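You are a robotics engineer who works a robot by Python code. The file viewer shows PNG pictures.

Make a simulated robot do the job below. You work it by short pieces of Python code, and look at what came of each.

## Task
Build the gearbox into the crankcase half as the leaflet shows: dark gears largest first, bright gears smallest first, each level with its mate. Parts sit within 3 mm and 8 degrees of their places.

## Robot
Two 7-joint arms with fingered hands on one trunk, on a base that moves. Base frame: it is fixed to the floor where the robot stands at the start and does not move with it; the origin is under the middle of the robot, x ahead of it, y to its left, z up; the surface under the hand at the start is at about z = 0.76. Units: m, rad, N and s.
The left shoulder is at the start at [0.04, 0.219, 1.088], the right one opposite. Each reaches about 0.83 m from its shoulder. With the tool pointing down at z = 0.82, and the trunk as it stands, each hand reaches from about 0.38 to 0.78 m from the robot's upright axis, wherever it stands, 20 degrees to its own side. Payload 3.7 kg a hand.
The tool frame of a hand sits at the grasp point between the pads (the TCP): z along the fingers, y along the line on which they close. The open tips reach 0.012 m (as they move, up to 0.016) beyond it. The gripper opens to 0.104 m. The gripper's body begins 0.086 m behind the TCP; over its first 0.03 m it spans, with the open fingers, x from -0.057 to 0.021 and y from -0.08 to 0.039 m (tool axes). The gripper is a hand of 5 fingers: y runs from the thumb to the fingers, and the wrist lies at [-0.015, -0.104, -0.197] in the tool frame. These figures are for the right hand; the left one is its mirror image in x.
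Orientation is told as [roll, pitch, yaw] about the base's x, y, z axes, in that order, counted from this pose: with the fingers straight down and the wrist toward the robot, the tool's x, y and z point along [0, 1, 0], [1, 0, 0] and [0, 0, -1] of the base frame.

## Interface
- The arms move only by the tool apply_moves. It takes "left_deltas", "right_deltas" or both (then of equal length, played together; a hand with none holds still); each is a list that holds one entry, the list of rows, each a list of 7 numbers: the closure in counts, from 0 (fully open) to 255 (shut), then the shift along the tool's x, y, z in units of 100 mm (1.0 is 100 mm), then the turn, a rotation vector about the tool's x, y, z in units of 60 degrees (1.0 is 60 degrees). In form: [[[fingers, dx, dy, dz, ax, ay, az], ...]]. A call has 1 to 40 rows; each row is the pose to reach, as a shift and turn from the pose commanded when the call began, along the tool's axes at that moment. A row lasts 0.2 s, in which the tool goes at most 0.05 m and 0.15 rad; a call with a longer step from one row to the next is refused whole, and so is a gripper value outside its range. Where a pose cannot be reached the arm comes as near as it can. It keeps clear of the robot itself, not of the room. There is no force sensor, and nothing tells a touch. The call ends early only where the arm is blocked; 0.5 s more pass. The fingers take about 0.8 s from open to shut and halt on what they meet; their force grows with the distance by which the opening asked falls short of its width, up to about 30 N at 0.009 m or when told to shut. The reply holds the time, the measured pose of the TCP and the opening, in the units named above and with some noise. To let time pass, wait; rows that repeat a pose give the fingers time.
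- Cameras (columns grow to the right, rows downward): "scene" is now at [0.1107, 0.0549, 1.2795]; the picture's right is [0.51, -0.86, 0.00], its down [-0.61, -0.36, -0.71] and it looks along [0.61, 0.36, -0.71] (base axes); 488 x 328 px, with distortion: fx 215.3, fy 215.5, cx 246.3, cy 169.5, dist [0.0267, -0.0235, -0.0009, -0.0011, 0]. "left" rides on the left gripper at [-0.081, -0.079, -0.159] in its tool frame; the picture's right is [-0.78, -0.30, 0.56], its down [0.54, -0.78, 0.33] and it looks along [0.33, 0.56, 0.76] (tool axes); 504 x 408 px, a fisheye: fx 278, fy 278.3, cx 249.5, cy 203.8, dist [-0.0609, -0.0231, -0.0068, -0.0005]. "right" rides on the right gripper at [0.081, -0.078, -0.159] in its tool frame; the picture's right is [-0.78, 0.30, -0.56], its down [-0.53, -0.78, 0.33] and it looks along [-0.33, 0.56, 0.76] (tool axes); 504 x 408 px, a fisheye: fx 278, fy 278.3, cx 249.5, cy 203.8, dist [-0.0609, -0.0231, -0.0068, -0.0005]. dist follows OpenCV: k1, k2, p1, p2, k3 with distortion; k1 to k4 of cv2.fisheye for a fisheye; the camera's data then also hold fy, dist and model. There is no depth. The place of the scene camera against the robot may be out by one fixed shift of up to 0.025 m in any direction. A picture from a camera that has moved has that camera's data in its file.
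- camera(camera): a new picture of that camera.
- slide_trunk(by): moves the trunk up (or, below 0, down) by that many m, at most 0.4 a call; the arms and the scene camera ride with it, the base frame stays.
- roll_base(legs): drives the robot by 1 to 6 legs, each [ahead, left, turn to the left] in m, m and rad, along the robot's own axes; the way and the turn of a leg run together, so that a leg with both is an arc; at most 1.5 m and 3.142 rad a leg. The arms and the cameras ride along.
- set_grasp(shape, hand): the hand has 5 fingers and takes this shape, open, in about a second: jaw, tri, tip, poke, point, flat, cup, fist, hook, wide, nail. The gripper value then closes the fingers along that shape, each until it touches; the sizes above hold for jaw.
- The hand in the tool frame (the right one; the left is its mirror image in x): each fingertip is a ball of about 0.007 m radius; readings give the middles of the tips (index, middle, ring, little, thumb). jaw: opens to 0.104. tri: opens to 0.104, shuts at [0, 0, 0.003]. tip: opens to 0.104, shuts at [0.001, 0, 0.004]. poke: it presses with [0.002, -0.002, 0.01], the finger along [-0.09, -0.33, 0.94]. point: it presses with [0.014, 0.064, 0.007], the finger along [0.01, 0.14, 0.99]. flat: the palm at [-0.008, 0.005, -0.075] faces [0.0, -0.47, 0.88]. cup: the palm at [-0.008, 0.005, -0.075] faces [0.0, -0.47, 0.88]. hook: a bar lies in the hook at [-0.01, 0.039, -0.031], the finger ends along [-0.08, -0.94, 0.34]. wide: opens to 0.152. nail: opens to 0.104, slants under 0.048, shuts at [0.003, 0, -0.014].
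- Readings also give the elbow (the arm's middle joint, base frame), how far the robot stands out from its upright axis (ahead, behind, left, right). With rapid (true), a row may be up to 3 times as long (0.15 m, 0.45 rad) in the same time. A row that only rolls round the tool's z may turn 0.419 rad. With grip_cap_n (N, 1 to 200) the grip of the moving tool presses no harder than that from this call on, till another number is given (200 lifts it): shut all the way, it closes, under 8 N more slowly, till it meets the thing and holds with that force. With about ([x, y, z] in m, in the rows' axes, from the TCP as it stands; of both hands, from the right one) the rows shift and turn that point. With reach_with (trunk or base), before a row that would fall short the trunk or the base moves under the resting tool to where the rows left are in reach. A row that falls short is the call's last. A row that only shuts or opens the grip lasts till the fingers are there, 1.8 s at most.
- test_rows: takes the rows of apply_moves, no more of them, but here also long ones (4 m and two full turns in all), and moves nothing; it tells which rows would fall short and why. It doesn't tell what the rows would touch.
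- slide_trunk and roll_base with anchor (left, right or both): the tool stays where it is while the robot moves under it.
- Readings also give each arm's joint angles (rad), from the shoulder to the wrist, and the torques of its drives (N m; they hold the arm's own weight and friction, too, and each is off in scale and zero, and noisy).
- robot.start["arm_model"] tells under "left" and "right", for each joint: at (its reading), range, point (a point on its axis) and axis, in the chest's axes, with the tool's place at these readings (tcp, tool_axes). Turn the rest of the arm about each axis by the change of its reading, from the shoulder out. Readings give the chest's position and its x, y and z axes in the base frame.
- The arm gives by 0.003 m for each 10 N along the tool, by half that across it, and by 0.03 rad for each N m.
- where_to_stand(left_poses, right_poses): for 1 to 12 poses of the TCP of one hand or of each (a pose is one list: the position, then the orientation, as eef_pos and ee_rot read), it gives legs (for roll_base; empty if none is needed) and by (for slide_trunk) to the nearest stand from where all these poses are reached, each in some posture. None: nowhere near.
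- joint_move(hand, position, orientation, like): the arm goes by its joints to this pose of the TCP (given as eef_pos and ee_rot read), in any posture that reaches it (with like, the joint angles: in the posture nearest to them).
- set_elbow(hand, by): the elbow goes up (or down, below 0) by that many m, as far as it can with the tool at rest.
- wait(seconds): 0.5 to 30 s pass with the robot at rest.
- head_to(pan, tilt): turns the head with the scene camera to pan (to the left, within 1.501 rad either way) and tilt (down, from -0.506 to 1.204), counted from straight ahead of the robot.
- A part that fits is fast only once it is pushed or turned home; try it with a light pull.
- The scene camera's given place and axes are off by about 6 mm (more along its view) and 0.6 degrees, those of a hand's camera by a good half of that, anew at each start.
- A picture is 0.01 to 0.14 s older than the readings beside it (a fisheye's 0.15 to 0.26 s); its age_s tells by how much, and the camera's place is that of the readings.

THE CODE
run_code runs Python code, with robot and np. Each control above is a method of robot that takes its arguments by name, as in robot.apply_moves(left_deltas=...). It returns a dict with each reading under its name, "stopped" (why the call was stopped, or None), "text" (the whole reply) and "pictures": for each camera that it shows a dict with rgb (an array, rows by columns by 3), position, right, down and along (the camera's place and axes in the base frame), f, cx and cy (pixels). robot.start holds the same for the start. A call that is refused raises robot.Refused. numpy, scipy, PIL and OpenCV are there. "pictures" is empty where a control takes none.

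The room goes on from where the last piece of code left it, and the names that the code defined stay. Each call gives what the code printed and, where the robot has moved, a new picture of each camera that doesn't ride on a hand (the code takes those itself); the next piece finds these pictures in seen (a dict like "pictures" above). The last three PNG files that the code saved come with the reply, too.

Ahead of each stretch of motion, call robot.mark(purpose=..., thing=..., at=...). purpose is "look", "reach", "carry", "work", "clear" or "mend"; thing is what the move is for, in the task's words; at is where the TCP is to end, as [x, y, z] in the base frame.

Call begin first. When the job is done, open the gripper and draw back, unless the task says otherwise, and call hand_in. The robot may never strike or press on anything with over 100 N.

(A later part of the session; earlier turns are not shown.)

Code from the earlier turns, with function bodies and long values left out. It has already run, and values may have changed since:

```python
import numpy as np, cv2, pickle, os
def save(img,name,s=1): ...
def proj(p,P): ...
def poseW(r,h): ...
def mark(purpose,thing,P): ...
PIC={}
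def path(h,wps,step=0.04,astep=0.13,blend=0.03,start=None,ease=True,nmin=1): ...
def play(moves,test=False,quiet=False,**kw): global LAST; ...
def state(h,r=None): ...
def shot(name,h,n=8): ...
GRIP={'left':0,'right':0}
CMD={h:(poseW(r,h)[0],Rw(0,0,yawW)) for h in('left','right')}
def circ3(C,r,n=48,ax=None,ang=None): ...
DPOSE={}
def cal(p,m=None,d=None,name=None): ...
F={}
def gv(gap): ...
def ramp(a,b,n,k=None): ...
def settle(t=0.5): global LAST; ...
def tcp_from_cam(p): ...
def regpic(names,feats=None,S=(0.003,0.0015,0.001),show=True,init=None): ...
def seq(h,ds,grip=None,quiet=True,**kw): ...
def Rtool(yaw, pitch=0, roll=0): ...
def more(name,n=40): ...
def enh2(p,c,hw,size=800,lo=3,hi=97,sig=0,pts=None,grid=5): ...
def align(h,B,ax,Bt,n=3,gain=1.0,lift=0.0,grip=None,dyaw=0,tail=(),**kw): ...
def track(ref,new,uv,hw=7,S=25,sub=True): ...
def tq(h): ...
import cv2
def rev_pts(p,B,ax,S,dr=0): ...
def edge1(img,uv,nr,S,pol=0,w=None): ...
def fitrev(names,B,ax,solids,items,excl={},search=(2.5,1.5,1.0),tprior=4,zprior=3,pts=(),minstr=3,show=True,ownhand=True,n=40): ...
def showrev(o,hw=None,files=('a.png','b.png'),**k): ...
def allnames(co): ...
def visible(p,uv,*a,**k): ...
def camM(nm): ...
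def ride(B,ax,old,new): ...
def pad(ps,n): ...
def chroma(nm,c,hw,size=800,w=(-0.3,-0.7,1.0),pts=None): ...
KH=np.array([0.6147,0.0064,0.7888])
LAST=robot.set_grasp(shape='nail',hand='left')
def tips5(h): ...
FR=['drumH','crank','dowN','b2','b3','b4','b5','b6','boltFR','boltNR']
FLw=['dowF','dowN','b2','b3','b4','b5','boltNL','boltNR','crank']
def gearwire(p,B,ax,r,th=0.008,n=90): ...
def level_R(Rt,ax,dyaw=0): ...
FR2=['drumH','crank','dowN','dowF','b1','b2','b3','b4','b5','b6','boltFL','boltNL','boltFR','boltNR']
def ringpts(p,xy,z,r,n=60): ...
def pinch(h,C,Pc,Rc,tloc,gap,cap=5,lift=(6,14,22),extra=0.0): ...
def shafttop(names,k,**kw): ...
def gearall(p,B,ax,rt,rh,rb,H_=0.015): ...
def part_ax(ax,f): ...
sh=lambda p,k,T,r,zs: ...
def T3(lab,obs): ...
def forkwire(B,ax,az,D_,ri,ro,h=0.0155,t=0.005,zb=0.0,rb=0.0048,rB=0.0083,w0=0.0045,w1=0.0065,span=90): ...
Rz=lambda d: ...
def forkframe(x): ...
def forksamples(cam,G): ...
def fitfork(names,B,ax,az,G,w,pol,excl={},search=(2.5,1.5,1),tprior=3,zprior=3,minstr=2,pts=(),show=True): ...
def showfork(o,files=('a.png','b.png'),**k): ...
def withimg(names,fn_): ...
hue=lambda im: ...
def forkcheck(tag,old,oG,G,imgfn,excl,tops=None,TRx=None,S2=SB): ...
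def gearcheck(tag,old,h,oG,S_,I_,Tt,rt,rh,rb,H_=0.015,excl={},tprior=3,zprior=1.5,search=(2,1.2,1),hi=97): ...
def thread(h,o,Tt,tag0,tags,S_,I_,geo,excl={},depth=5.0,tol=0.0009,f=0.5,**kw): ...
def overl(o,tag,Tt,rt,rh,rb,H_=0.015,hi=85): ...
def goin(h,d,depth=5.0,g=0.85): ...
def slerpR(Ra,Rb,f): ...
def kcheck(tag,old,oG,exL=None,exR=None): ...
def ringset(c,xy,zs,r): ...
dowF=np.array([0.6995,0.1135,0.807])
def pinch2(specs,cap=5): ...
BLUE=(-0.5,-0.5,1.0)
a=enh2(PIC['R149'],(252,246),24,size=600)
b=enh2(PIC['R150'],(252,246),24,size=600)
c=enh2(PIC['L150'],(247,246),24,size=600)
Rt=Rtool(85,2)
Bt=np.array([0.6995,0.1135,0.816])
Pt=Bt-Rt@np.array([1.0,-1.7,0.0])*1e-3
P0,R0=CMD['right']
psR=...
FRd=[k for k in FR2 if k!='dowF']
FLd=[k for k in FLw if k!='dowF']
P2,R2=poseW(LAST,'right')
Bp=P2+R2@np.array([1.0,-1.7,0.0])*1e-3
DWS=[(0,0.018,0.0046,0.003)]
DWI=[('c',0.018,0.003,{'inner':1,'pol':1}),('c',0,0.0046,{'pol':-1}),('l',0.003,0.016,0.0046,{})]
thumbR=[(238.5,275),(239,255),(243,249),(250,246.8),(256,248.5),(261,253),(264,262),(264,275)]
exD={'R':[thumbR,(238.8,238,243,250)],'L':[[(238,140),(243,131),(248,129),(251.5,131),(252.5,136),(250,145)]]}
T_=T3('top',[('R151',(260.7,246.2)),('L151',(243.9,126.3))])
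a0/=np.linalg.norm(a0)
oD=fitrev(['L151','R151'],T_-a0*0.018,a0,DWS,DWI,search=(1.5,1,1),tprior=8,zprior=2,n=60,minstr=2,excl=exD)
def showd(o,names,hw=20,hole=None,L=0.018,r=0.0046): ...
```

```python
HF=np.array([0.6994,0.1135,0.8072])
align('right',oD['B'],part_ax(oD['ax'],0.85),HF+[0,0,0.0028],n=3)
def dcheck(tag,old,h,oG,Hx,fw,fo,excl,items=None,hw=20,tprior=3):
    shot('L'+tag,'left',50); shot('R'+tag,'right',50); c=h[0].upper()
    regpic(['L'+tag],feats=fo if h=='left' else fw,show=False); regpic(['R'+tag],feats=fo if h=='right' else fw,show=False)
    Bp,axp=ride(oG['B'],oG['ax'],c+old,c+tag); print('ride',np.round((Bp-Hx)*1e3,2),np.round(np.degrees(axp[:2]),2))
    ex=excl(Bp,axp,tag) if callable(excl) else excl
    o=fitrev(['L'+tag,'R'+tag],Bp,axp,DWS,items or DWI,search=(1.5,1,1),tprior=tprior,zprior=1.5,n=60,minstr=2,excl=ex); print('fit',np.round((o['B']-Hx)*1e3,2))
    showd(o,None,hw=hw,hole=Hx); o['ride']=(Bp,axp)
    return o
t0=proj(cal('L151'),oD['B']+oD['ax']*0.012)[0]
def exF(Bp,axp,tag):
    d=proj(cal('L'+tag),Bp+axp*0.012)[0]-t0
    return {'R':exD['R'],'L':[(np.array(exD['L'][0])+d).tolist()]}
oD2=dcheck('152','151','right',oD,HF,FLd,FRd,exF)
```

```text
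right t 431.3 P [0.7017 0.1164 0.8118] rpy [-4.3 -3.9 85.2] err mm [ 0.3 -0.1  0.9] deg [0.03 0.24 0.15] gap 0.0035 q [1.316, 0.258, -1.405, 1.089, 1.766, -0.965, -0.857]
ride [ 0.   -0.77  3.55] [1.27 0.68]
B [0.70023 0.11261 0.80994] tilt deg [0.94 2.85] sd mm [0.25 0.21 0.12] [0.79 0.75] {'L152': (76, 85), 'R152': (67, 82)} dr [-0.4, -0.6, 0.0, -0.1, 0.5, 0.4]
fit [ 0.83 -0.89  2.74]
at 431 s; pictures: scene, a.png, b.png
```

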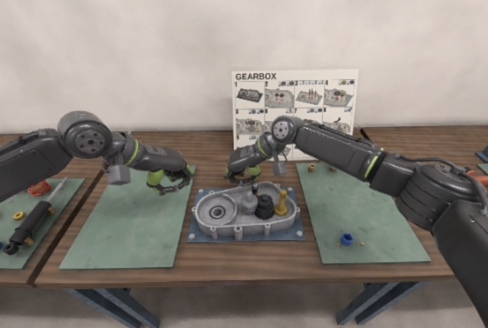

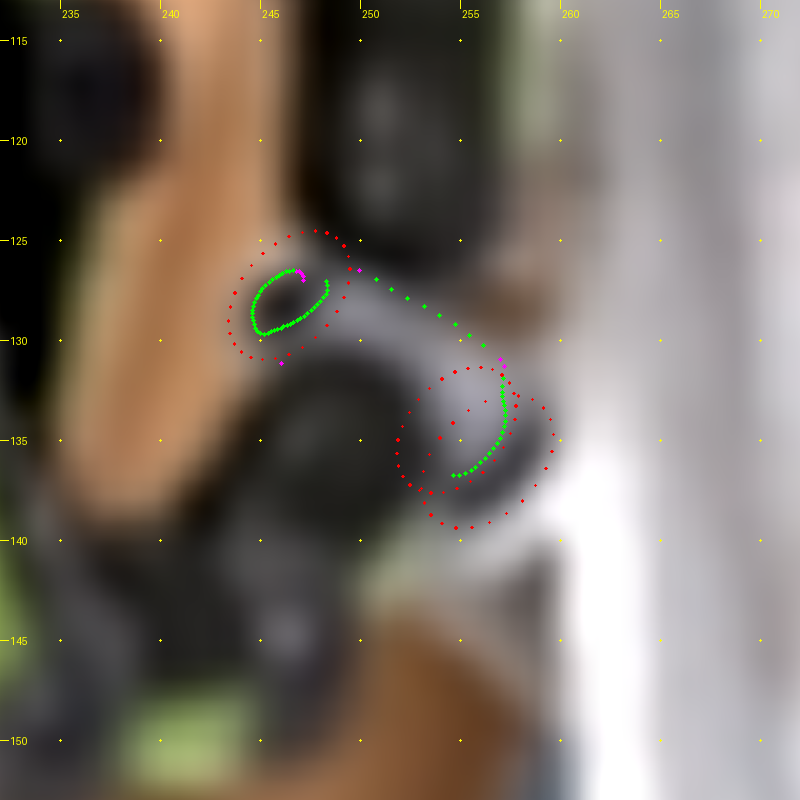

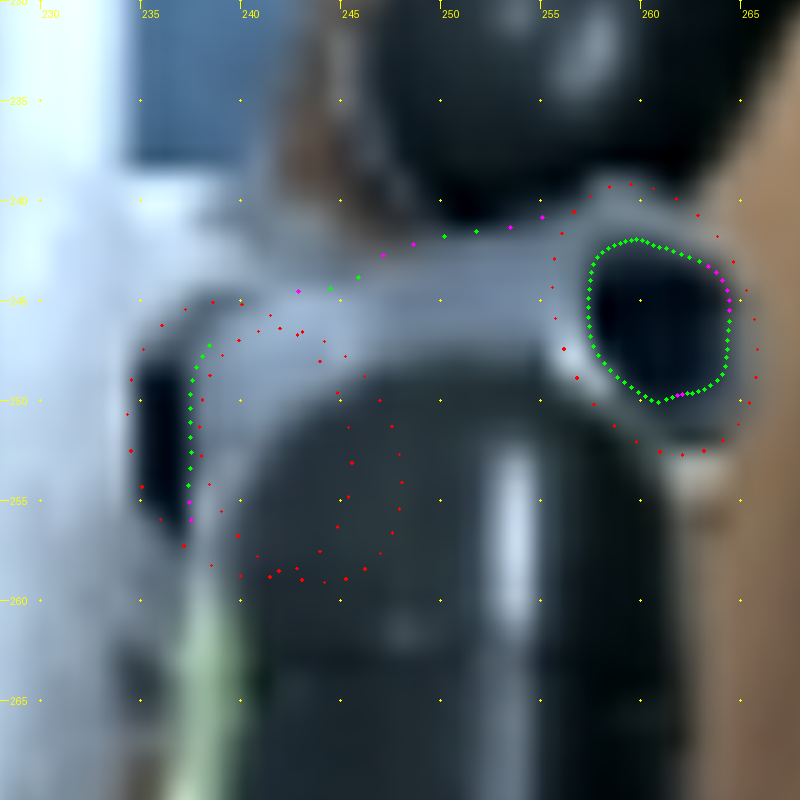

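```python
goin('right',np.array([0.5,-0.85,3.0]),depth=3.0,g=0.9)
oD2b=dict(B=(oD2['B']+oD2['ride'][0])/2,ax=(oD2['ax']+oD2['ride'][1])/2)
oD3=dcheck('153','152','right',oD2b,HF,FLd,FRd,exF,items=[DWI[0],DWI[2]])
```

```text
{'right_joint torques': [18.8, -0.9, 6.4, 1.8, 0.4, 0.6, -0.1]}
right t 433.1 P [0.6997 0.1171 0.8041] rpy [-4.3 -3.9 85.2] err mm [-1.2 -0.2 -0.8] deg [0.03 0.24 0.15] gap 0.0039 q [1.306, 0.253, -1.407, 1.084, 1.761, -0.956, -0.862]
{'right_joint torques': [18.2, -1.1, 6.5, 2.7, 0.5, 0.6, -0.0]}
ride [-0.26  0.57 -3.12] [1.16 1.81]
B [0.70001 0.11403 0.80375] tilt deg [-1.11  2.42] sd mm [0.4  0.37 0.11] [1.25 1.21] {'L153': (63, 69), 'R153': (59, 69)} dr [-0.6, 0.4, -0.1, 0.2]
fit [ 0.61  0.53 -3.45]
at 433 s; pictures: scene, a.png, b.png
```

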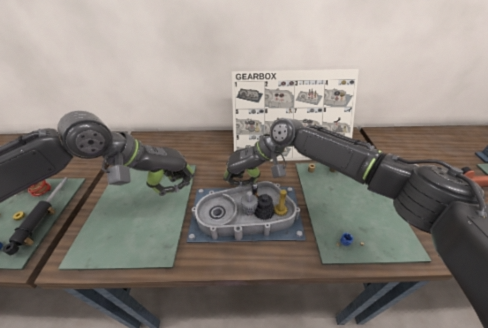

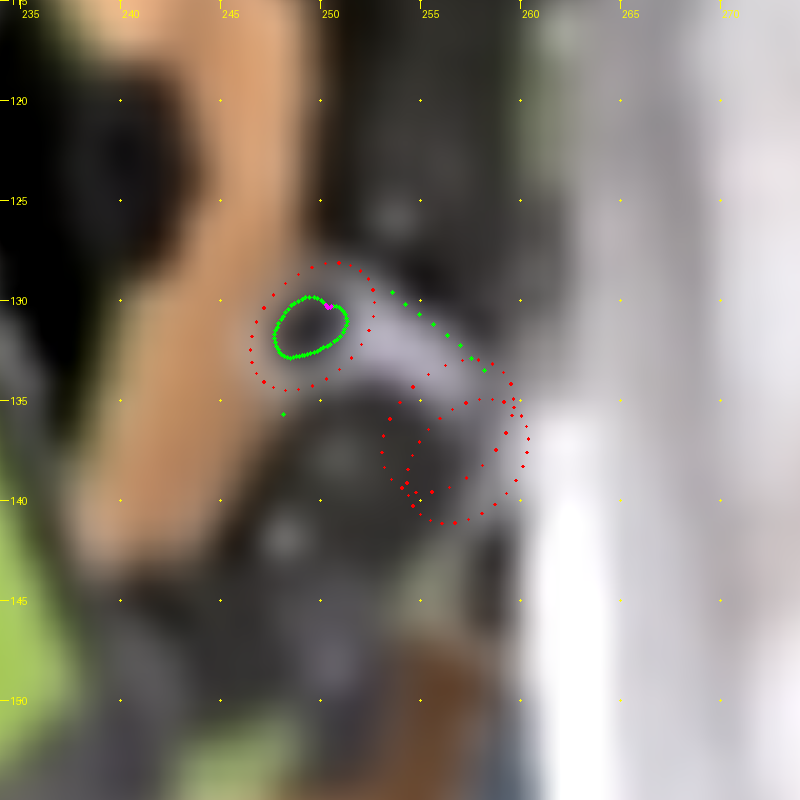

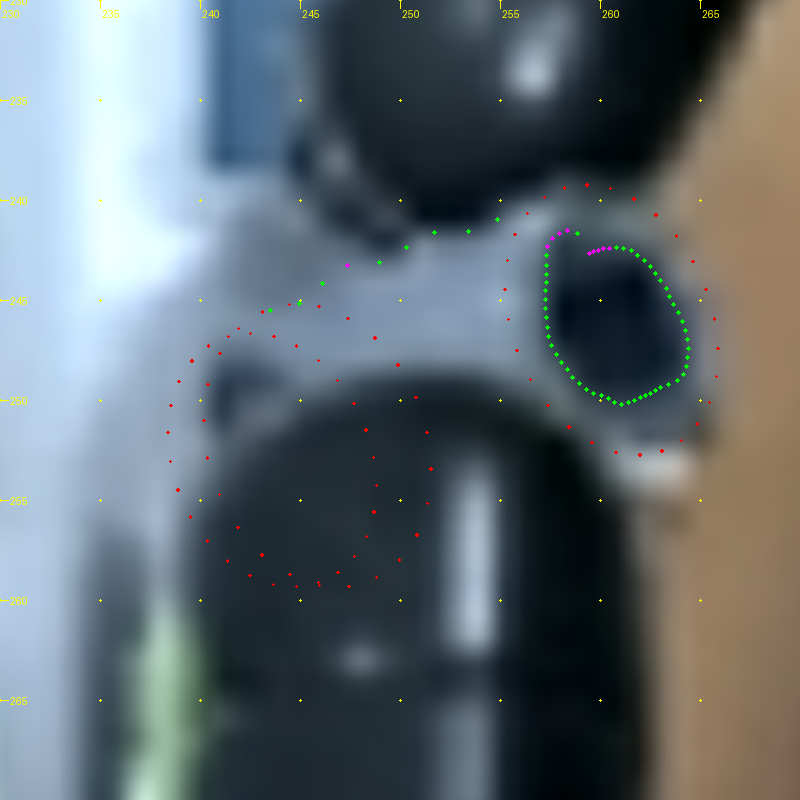

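```python
P,Rt=CMD['right']
play({'right':([(P+[0,-0.0003,-0.003],Rt)],None)},quiet=True); state('right'); print(tq('right'))
P,Rt=CMD['right']
mark('clear','dowel',P+[0,0,0.04])
rows=[(P,Rt)]+[(P+np.array([0,0,d]),Rt) for d in (0.005,0.016,0.035)]
play({'right':(rows,[gv(0.024)]*4)},quiet=True); settle(); state('right')
shot('L154','left',50); shot('R154','right',50)
regpic(['L154'],feats=FLd,show=False); regpic(['R154'],feats=FRd,show=False)
for nm,fn_ in (('L154','a.png'),('R154','b.png')):
    p=cal(nm); pts=np.vstack([proj(p,circ3(HF+[0,0,z],0.0046,24)) for z in (0,0.009)])
    save(enh2(PIC[nm],tuple(np.round(pts.mean(0))),22,pts=pts),fn_)
```

```text
right t 433.5 P [0.6999 0.1178 0.8013] rpy [-4.3 -3.9 85.2] err mm [-1.   0.8 -0.6] deg [0.03 0.24 0.15] gap 0.004 q [1.3, 0.251, -1.407, 1.08, 1.759, -0.955, -0.867]
{'right_joint torques': [18.4, -0.3, 5.9, 2.2, 0.4, 0.6, -0.1]}
right t 435.9 P [0.701  0.1154 0.8359] rpy [-4.3 -3.9 85.2] err mm [-0.  -1.5 -1. ] deg [0.03 0.24 0.15] gap 0.0244 q [1.37, 0.271, -1.419, 1.121, 1.792, -0.984, -0.819]
at 436 s; pictures: scene, a.png, b.png
```

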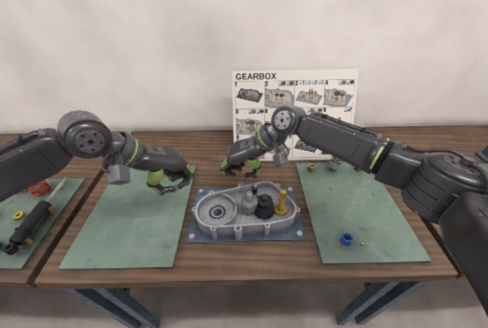

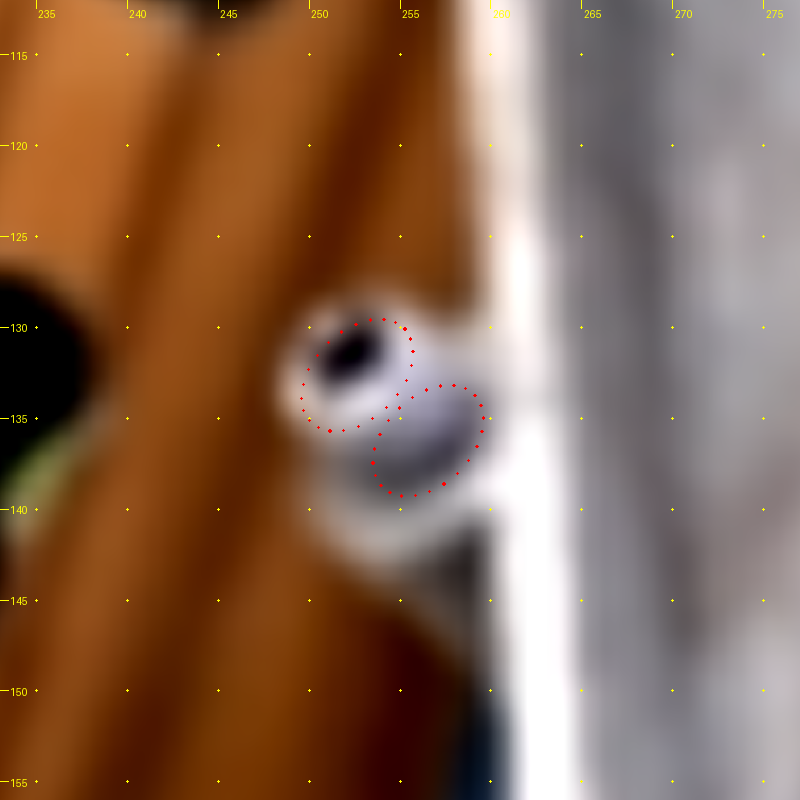

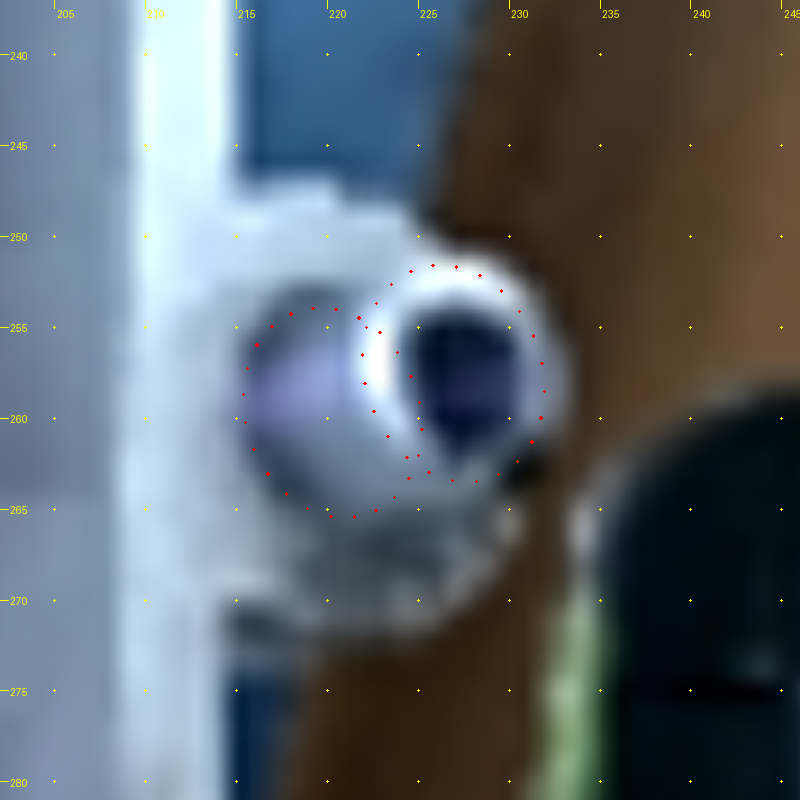

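```python
T_=T3('top',[('R154',(227.6,257.8)),('L154',(252.2,131.5))]); print(np.round((T_-HF)*1e3,2))
oDF=fitrev(['L154','R154'],T_-[0,0,0.018],[0,0,1],DWS,[DWI[0],('c',0.018,0.0048,{'pol':-1})],search=(1.2,1,1),tprior=2,zprior=2,n=60,minstr=2)
print(np.round((oDF['B']+oDF['ax']*0.018-HF)*1e3,2))
HN=np.array([0.5536,0.1215,0.8071])
ims=[]
for nm in ('L154','R141','R154'):
    p=cal(nm); pts=proj(p,circ3(HN,0.0049,24)); print(pts.mean(0))
    ims.append(enh2(PIC[nm],tuple(np.round(pts.mean(0))),22,size=600,pts=pts))
save(np.hstack(ims),'a.png')
print(FR,FR2,FLw)
```

```text
top [0.6991 0.1128 0.8177] [[0.1, 0.0], [0.1, 0.0]]
[-0.29 -0.69 10.55]
B [0.69976 0.11338 0.79969] tilt deg [-2.78 -1.3 ] sd mm [0.42 0.42 0.1 ] [1.35 1.34] {'L154': (104, 104), 'R154': (88, 101)} dr [-0.7, 1.0, -0.1, 0.1]
[-0.52 -0.53 10.47]
[369.76910791 128.92877187]
[113.15255633  56.97692043]
[ 61.93554623 152.78734008]
['drumH', 'crank', 'dowN', 'b2', 'b3', 'b4', 'b5', 'b6', 'boltFR', 'boltNR'] ['drumH', 'crank', 'dowN', 'dowF', 'b1', 'b2', 'b3', 'b4', 'b5', 'b6', 'boltFL', 'boltNL', 'boltFR', 'boltNR'] ['dowF', 'dowN', 'b2', 'b3', 'b4', 'b5', 'boltNL', 'boltNR', 'crank']
at 436 s; pictures: a.png
```

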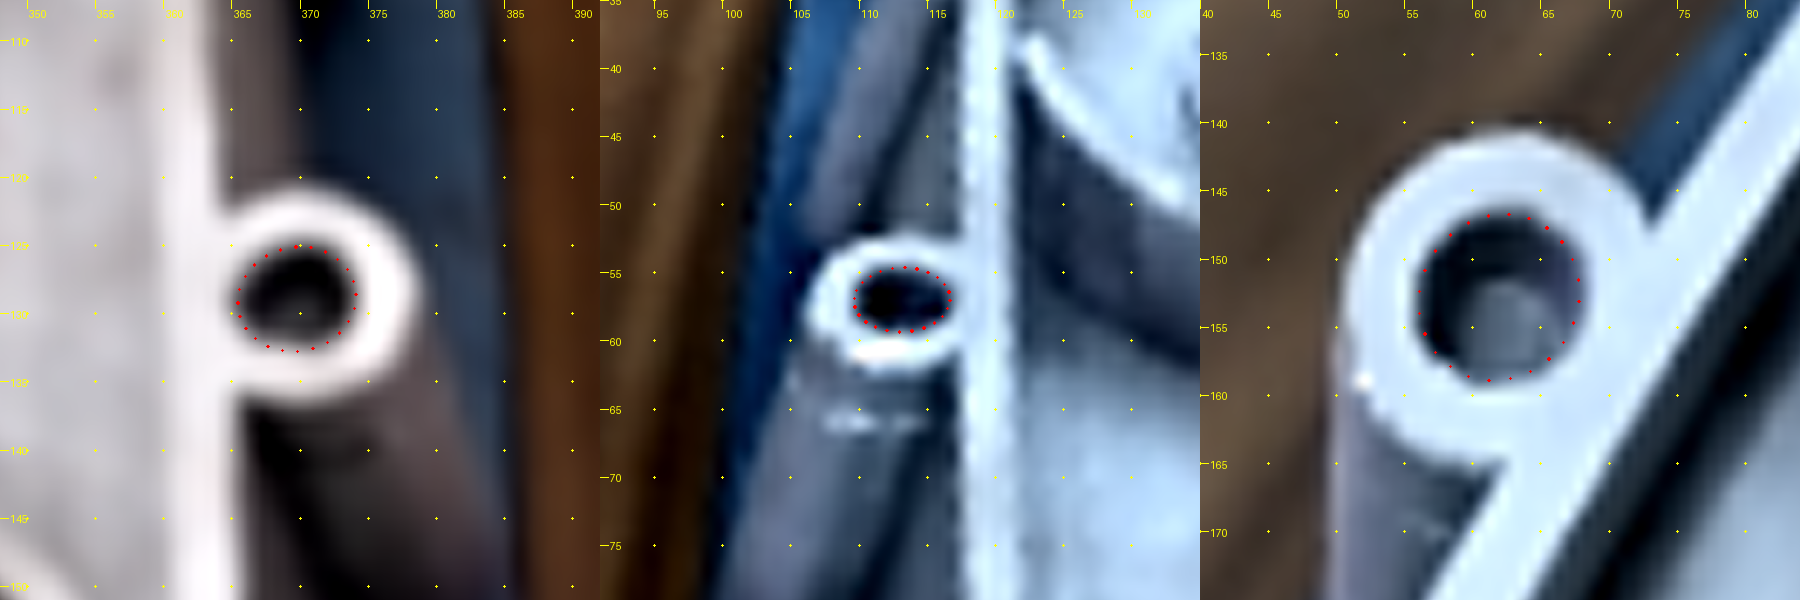

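```python
rows=[]
for d in (0.008,0.012):
    ims=[]
    for nm in ('L154','R141','R154'):
        p=cal(nm); pts=np.vstack([proj(p,circ3(HN-[0,0,d],0.0049,24)),proj(p,circ3(HN-[0,0,d],0.0093,40))]); c0=proj(p,HN)[0]
        ims.append(enh2(PIC[nm],tuple(np.round(c0)),18,size=550,pts=pts,hi=75))
    rows.append(np.hstack(ims))
save(np.vstack(rows),'a.png')
```

```text
at 436 s; pictures: a.png
```

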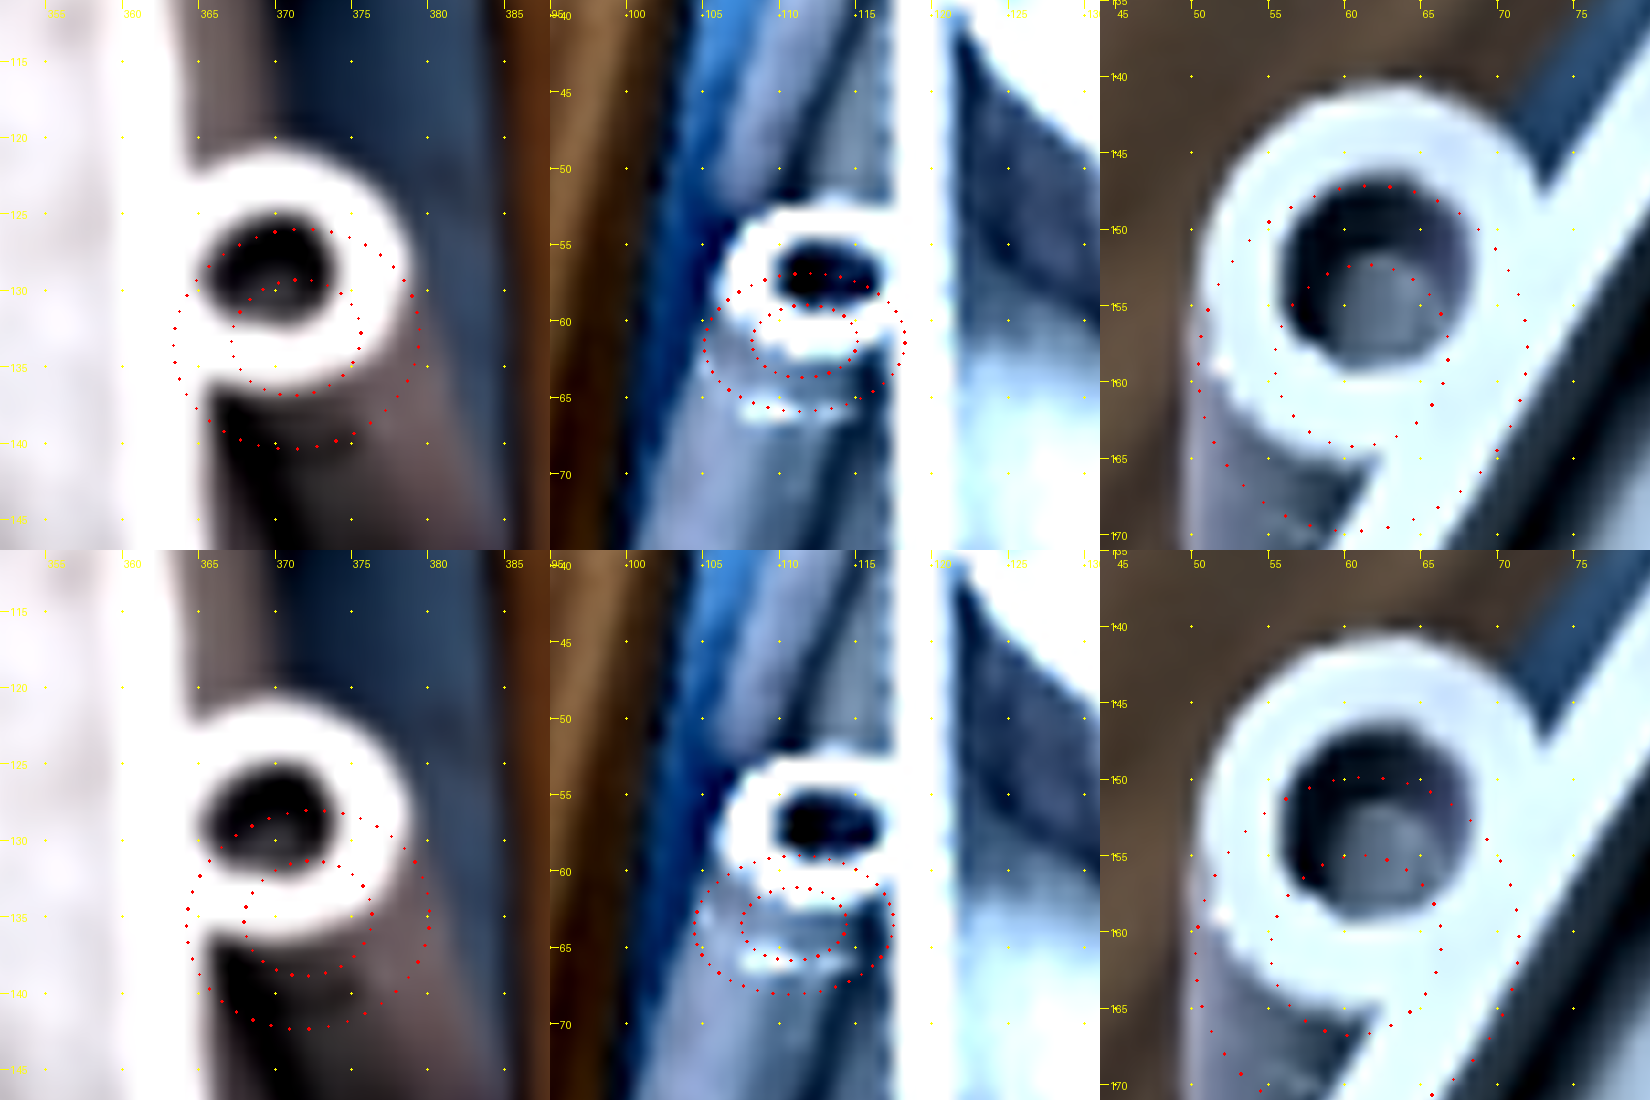

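```python
CS=np.array([0.5342,-0.1505,0.789])
mark('reach','blue spring',[CS[0],CS[1],0.785])
LAST=robot.set_grasp(shape='tri',hand='right'); GRIP['right']=0
Rt=Rtool(8,0); Ph=np.r_[CS[:2]-(Rt@np.array([-1.5,-1,0])*1e-3)[:2],0.806]
P0,R0=CMD['right']
psR=path('right',[(np.array([0.70,0.095,0.90]),slerpR(R0,Rt,0.1)),(np.array([0.585,-0.075,0.905]),slerpR(R0,Rt,0.8)),(np.r_[Ph[:2]+[0.002,0.004],0.845],Rt),(Ph,Rt)])
gR=ramp(0,gv(0.046),len(psR),7); print(len(psR))
r=play({'right':(psR,gR)},test=True)
for P_,R_ in psR: print(np.round(P_,3),end=' ')
```

```text
15
every row is in reach
right fingertips at the last pose, as now bent (base frame): [[0.593, 0.128, 0.803], [0.602, 0.112, 0.802], [0.556, 0.063, 0.861], [0.561, 0.054, 0.868], [0.498, 0.057, 0.804]]
[0.701 0.111 0.855] [0.699 0.098 0.887] [0.689 0.079 0.9  ] [0.674 0.057 0.901] [0.659 0.035 0.902] [0.644 0.013 0.902] [ 0.629 -0.009  0.903] [ 0.615 -0.031  0.904] [ 0.6   -0.053  0.904] [ 0.584 -0.076  0.9  ] [ 0.567 -0.101  0.883] [ 0.55  -0.126  0.861] [ 0.538 -0.144  0.834] [ 0.535 -0.148  0.815] [ 0.535 -0.149  0.806]
at 437 s; pictures: scene
```

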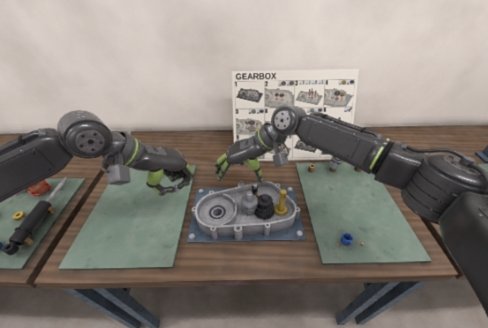

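```python
play({'right':(psR,gR)},quiet=True); settle(); state('right')
shot('R155','right',24); DPOSE['R155']=np.zeros(6); PcR,RcR=poseW(LAST,'right')
ft=np.array(LAST['right_fingertips']); print(np.round(ft*1e3,1))
SPS=[(0,0.0213,0.0122,0.0093)]
SPI=[('c',0.0208,0.0122,{'w':BLUE,'pol':-1,'free':1}),('c',0.0005,0.0122,{'w':BLUE,'pol':-1,'free':1}),('l',0.002,0.019,0.0122,{'w':BLUE,'pol':-1,'free':1})]
oS=fitrev(['R155'],np.r_[CS[:2],0.7677],[0,0,1],SPS,SPI,search=(4,2,1,1),tprior=0.1,zprior=0.1,n=60,minstr=3)
p=cal('R155'); pts=np.vstack([proj(p,circ3(oS['B']+[0,0,z],r,36)) for z,r in ((0,0.0122),(0.0213,0.0122),(0.0213,0.0093))]+[proj(p,PcR+ft@RcR.T)])
save(enh2(PIC['R155'],tuple(np.round(proj(p,CS)[0])),64,pts=pts),'a.png')
```

```text
right t 443.7 P [ 0.5349 -0.1501  0.8075] rpy [-0.1  0.2  8.2] err mm [-0.1 -1.2  1.5] deg [-0.09  0.22  0.2 ] gap 0.0456 q [1.358, 1.229, -1.684, 2.323, 0.702, -1.075, 1.175]
[[  8.7  29.8   3.8]
 [-10.1  30.6   4. ]
 [-25.5  -7.1 -55.3]
 [-36.6  -7.8 -62.7]
 [ -0.3 -30.2   2.8]]
B [ 0.53362 -0.15069  0.76769] tilt deg [0.01 0.03] sd mm [0.11 0.1  0.1 ] [0.1 0.1] {'R155': (89, 93)} dr [0.2, -0.1, 0.2]
at 444 s; pictures: scene, a.png
```

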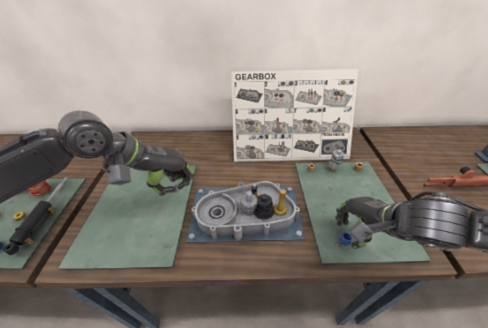

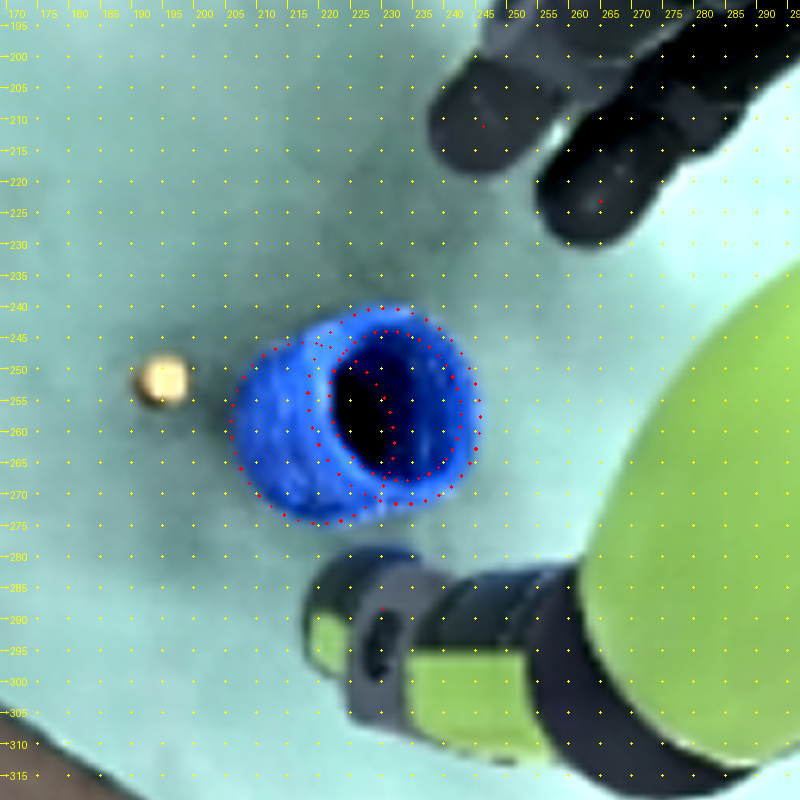

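```python
XS=oS['B']+[0,0,0.0213]; tlS=np.array([0.0,0.8,-4.5])
P,Rt=CMD['right']; Gf=XS-RcR@(tlS*1e-3)+(P-PcR)*[0.7,0.7,0.5]; print(np.round((Gf-P)*1e3,1))
rows=[(Gf+[0,0,d],Rt) for d in (0.014,0.006,0.001,0,0)]
play({'right':(rows,[gv(0.046),gv(0.046),gv(0.042),gv(0.038),255])},quiet=True,grip_cap_n=6); state('right')
mark('carry','blue spring',[KH[0],KH[1],0.82])
seq('right',[[0,0,5],[0,0,13],[0,0,22]])
shot('R156','right',24); DPOSE['R156']=np.zeros(6); PR1,RR1=poseW(LAST,'right')
Bp=PR1+RR1@np.array([0,0.8,16.8])*1e-3
thumbT=[(212,300),(214,280),(222,268),(232,266),(243,272),(262,272),(262,320),(212,320)]
oS1=fitrev(['R156'],Bp,[0,0,1],SPS,SPI,search=(3,2,1,1),tprior=4,zprior=1,n=60,minstr=3,excl={'R':[thumbT]})
print((oS1['B']-PR1)@RR1*1e3)
p=cal('R156'); pts=np.vstack([gearwire(p,oS1['B'],oS1['ax'],r,z,36) for z,r in ((0,0.0122),(0.0213,0.0122),(0.0213,0.0093))])
save(enh2(PIC['R156'],tuple(np.round(pts.mean(0))),44,pts=pts),'a.png')
```

```text
[ -2.1  -1.1 -22.3]
right t 446.1 P [ 0.533  -0.1506  0.7832] rpy [-0.1  0.2  8.2] err mm [ 0.1 -0.7 -0.5] deg [-0.09  0.22  0.2 ] gap 0.0201 q [1.293, 1.222, -1.705, 2.304, 0.614, -1.04, 1.211]
right t 447.7 P [ 0.531  -0.1496  0.8044] rpy [-0.1  0.2  8.2] err mm [-1.9  0.3 -1.3] deg [-0.09  0.22  0.2 ] gap 0.0191 q [1.335, 1.236, -1.672, 2.332, 0.689, -1.077, 1.178]
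B [ 0.53585 -0.15144  0.78765] tilt deg [-3.23  2.38] sd mm [0.59 0.49 0.98] [1.29 1.08] {'R156': (72, 84)} dr [0.4, 0.0, 0.1]
[-2.46001681  4.59944973 16.72928207]
at 448 s; pictures: scene, a.png
```

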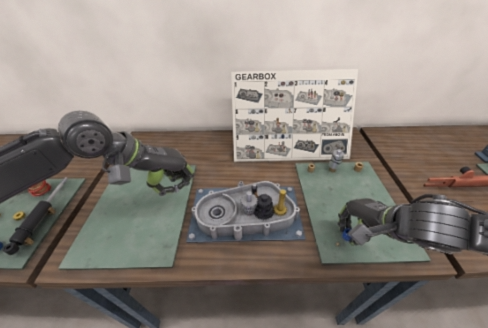

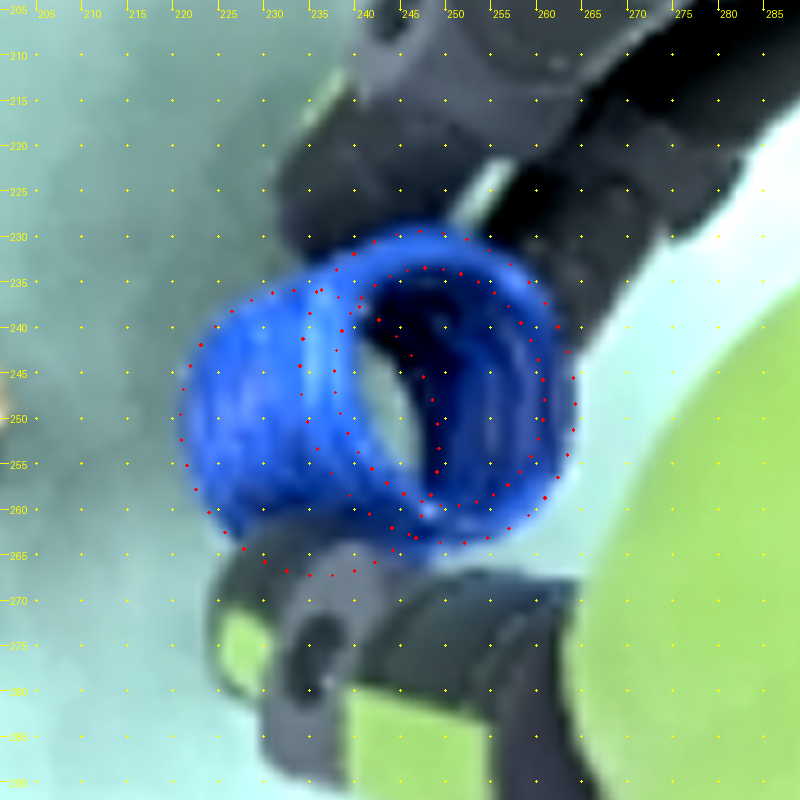

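```python
ims=[]
Pw,Rw=poseW(LAST,'left'); TpL=Pw+Rw@np.array([-1.5,-1,-18.0])*1e-3
for nm in ('R144','R147','R151','R152','R153','R154'):
    p=cal(nm); pts=np.vstack([proj(p,circ3(TpL-[0,0,z],0.0046,20)) for z in (0,0.018)]); print(nm,np.round(pts.mean(0)))
    c=np.round(pts.mean(0))
    if c.min()>5: ims.append(enh2(PIC[nm],tuple(np.maximum(c,24)),24,size=500,pts=pts))
while len(ims)<6: ims.append(np.zeros_like(ims[0]))
save(np.vstack([np.hstack(ims[:3]),np.hstack(ims[3:])]),'a.png')
```

```text
R144 [50. 36.]
R147 [48. 61.]
R151 [262.   6.]
R152 [266.  11.]
R153 [271.   7.]
R154 [247.  29.]
at 448 s; pictures: a.png
```

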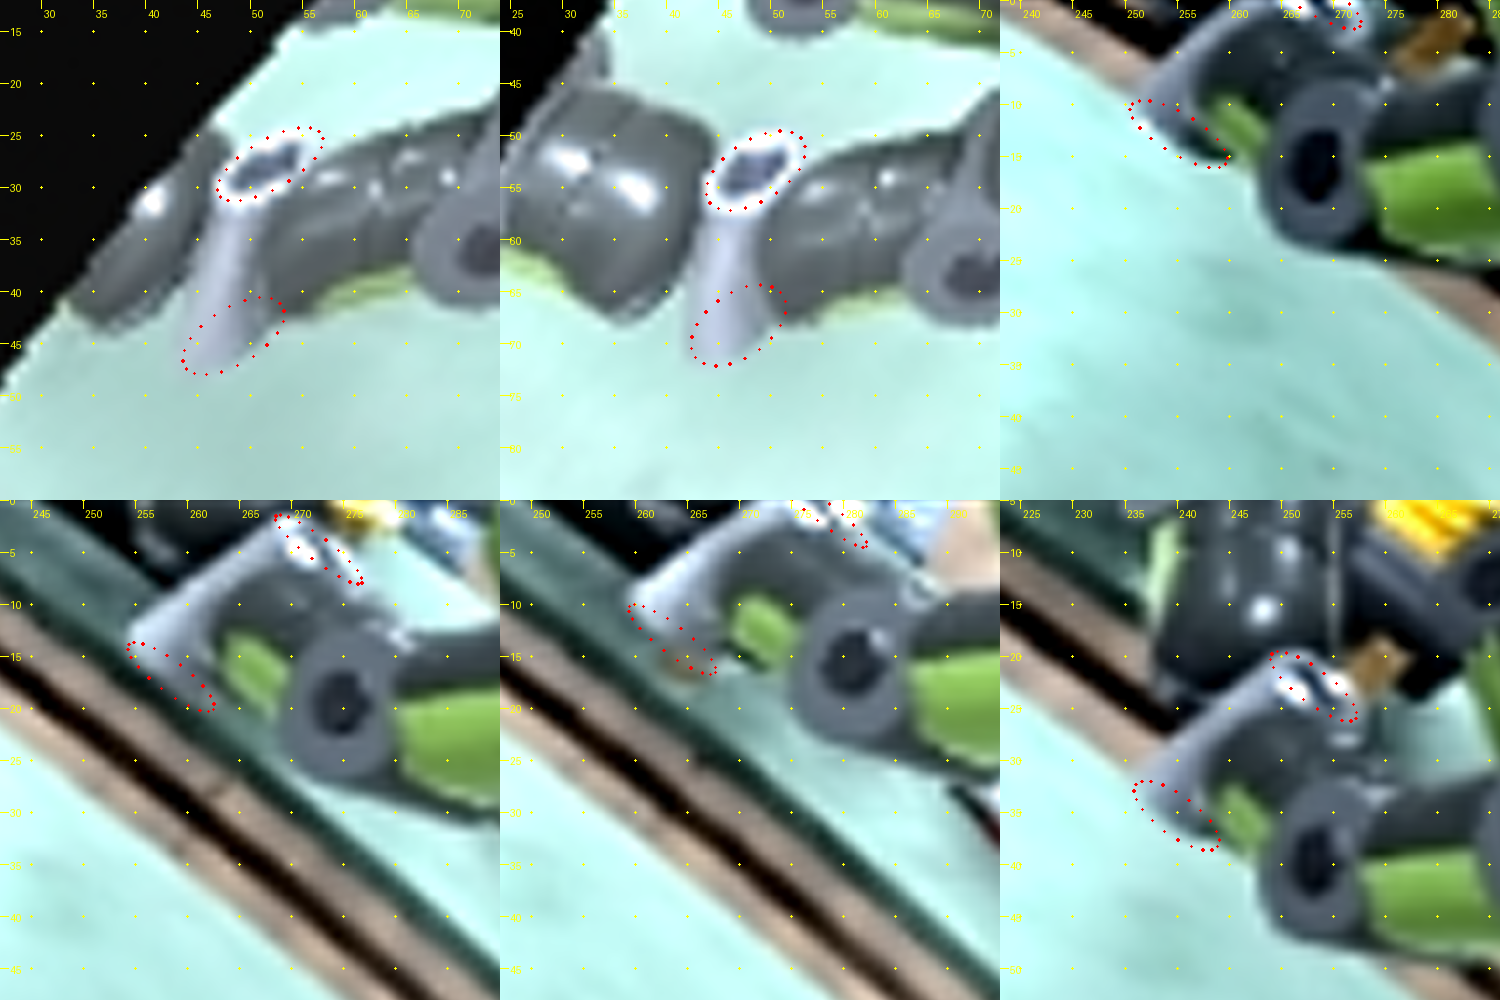

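```python
thumbL=[(499-u,v+1.3) for u,v in thumbR]
DWI2=[('c',0.018,0.003,{'inner':1,'pol':1}),('c',0,0.0046,{}),('l',0.002,0.016,0.0046,{})]
oL=fitrev(['L147','R147'],TpL-[0,0,0.018],[0,0,1],DWS,DWI2,search=(1.5,1,1),tprior=4,zprior=2,n=60,minstr=2,excl={'L':[thumbL],'R':[(48.5,56,60,67)]})
showd(oL,None)
P147=tcp_from_cam(cal('L147')); print(P147[0], Pw)
locL=(oL['B']-P147[0])@P147[1]; print(locL*1e3)
```

```text
B [0.61235 0.26743 0.88375] tilt deg [ 1.35 -1.74] sd mm [0.14 0.14 0.09] [0.5  0.47] {'L147': (88, 91), 'R147': (99, 103)} dr [-0.2, -0.1, 0.4, -0.2, -0.2, 0.1]
[0.61501622 0.26664831 0.88374972] [0.61460857 0.26636611 0.8842    ]
[-1.74259966 -2.16522822  0.0120536 ]
at 448 s; pictures: a.png, b.png
```

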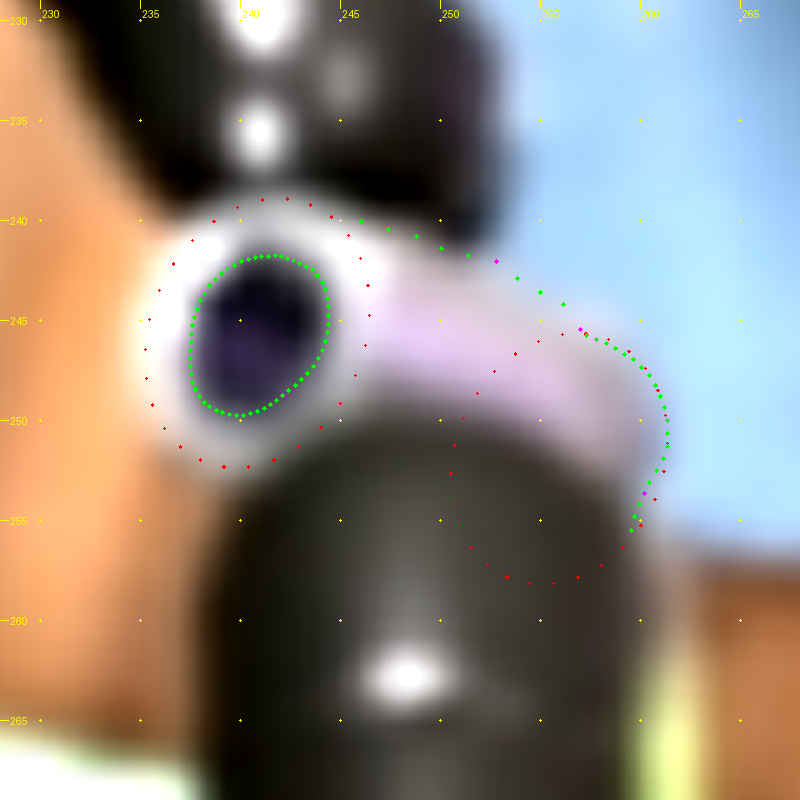

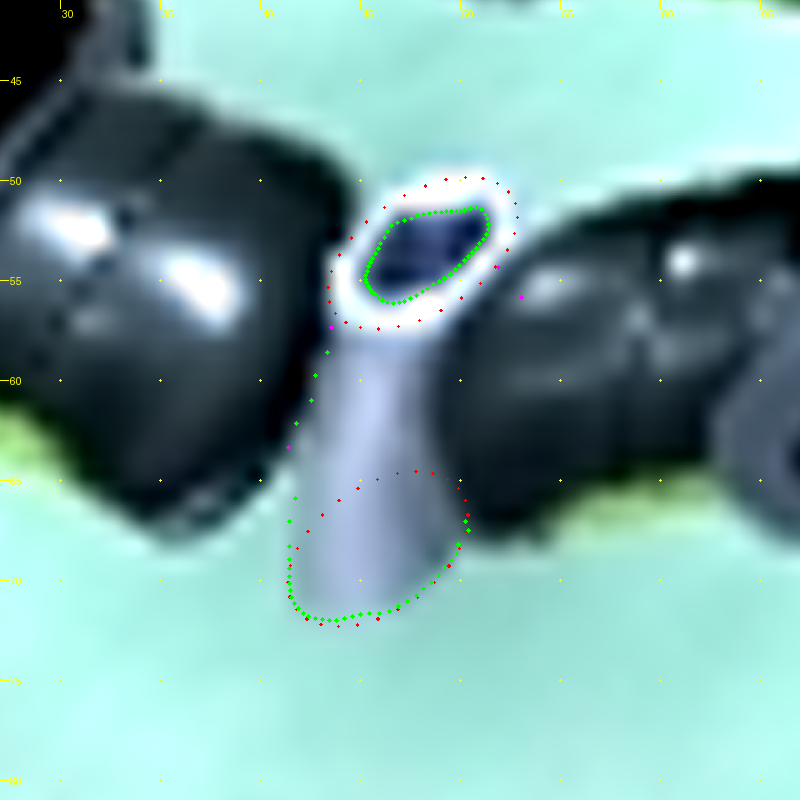

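```python
Rt=level_R(CMD['left'][1],part_ax(oL['ax'],0.9),dyaw=80)
Bt=HN+[0,0,0.0065]; Pt=Bt-Rt@locL; P0,R0=CMD['left']
psL=path('left',[(np.array([0.57,0.16,0.882]),slerpR(R0,Rt,0.85)),(Pt+[-0.001,0.004,0.04],Rt),(Pt,Rt)],step=0.035)
print(len(psL)); r=play({'left':(psL,None)},test=True)
mark('carry','dowel',[HN[0],HN[1],0.80])
play({'left':(psL,None)},quiet=True); settle(); state('left'); state('right')
shot('L157','left',50); shot('R157','right',50)
FLn=[k for k in FR2 if k not in ('dowF','dowN')]
regpic(['L157'],feats=FLn); regpic(['R157'],feats=FLn)
Bp,axp=ride(oL['B'],oL['ax'],'L147','L157'); print(np.round((Bp-HN)*1e3,2),np.degrees(axp[:2]))
for nm,fn_ in (('L157','a.png'),('R157','b.png')):
    p=cal(nm); pts=np.vstack([gearwire(p,Bp,axp,0.0046,z,28) for z in (0,0.018)]+[proj(p,circ3(HN,0.0049,24))]); print(pts.mean(0))
    save(enh2(PIC[nm],tuple(np.maximum(np.round(pts.mean(0)),26)),26,pts=pts),fn_)
```

```text
14
every row is in reach
left fingertips at the last pose, as now bent (base frame): [[0.459, 0.349, 0.828], [0.441, 0.348, 0.868], [0.427, 0.356, 0.874], [0.418, 0.362, 0.88], [0.445, 0.334, 0.828]]
left t 451.9 P [0.5564 0.1252 0.8153] rpy [ 0.2 -2.  24.9] err mm [1.6 1.2 1.6] deg [ 0.13  0.03 -0.06] gap 0.0048 q [1.491, 0.312, -1.768, 2.04, 0.846, -1.813, 2.169]
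right t 451.9 P [ 0.5309 -0.1519  0.8032] rpy [0.1 0.2 8.2] err mm [-2.  -1.9 -2.5] deg [0.02 0.23 0.2 ] gap 0.0191 q [1.361, 1.237, -1.689, 2.335, 0.698, -1.079, 1.18]
L157 [ 0.62 -1.1   0.62] [-0.02 -0.08 -0.  ] {'b1': 1.1, 'b4': 3.8, 'b5': 5.4, 'b6': 3.3, 'boltFR': 0.4}
R157 [-0.08  0.5  -0.19] [0.03 0.06 0.01] {'b4': 2.6, 'b5': 7.9, 'b6': 0.7, 'boltFR': 0.5, 'boltNR': 1.4}
[1.48 1.46 7.33] [ 0.32036656 -0.48256201]
[252.79660835 250.95211617]
[49.7504514  24.53477704]
at 452 s; pictures: scene, a.png, b.png
```

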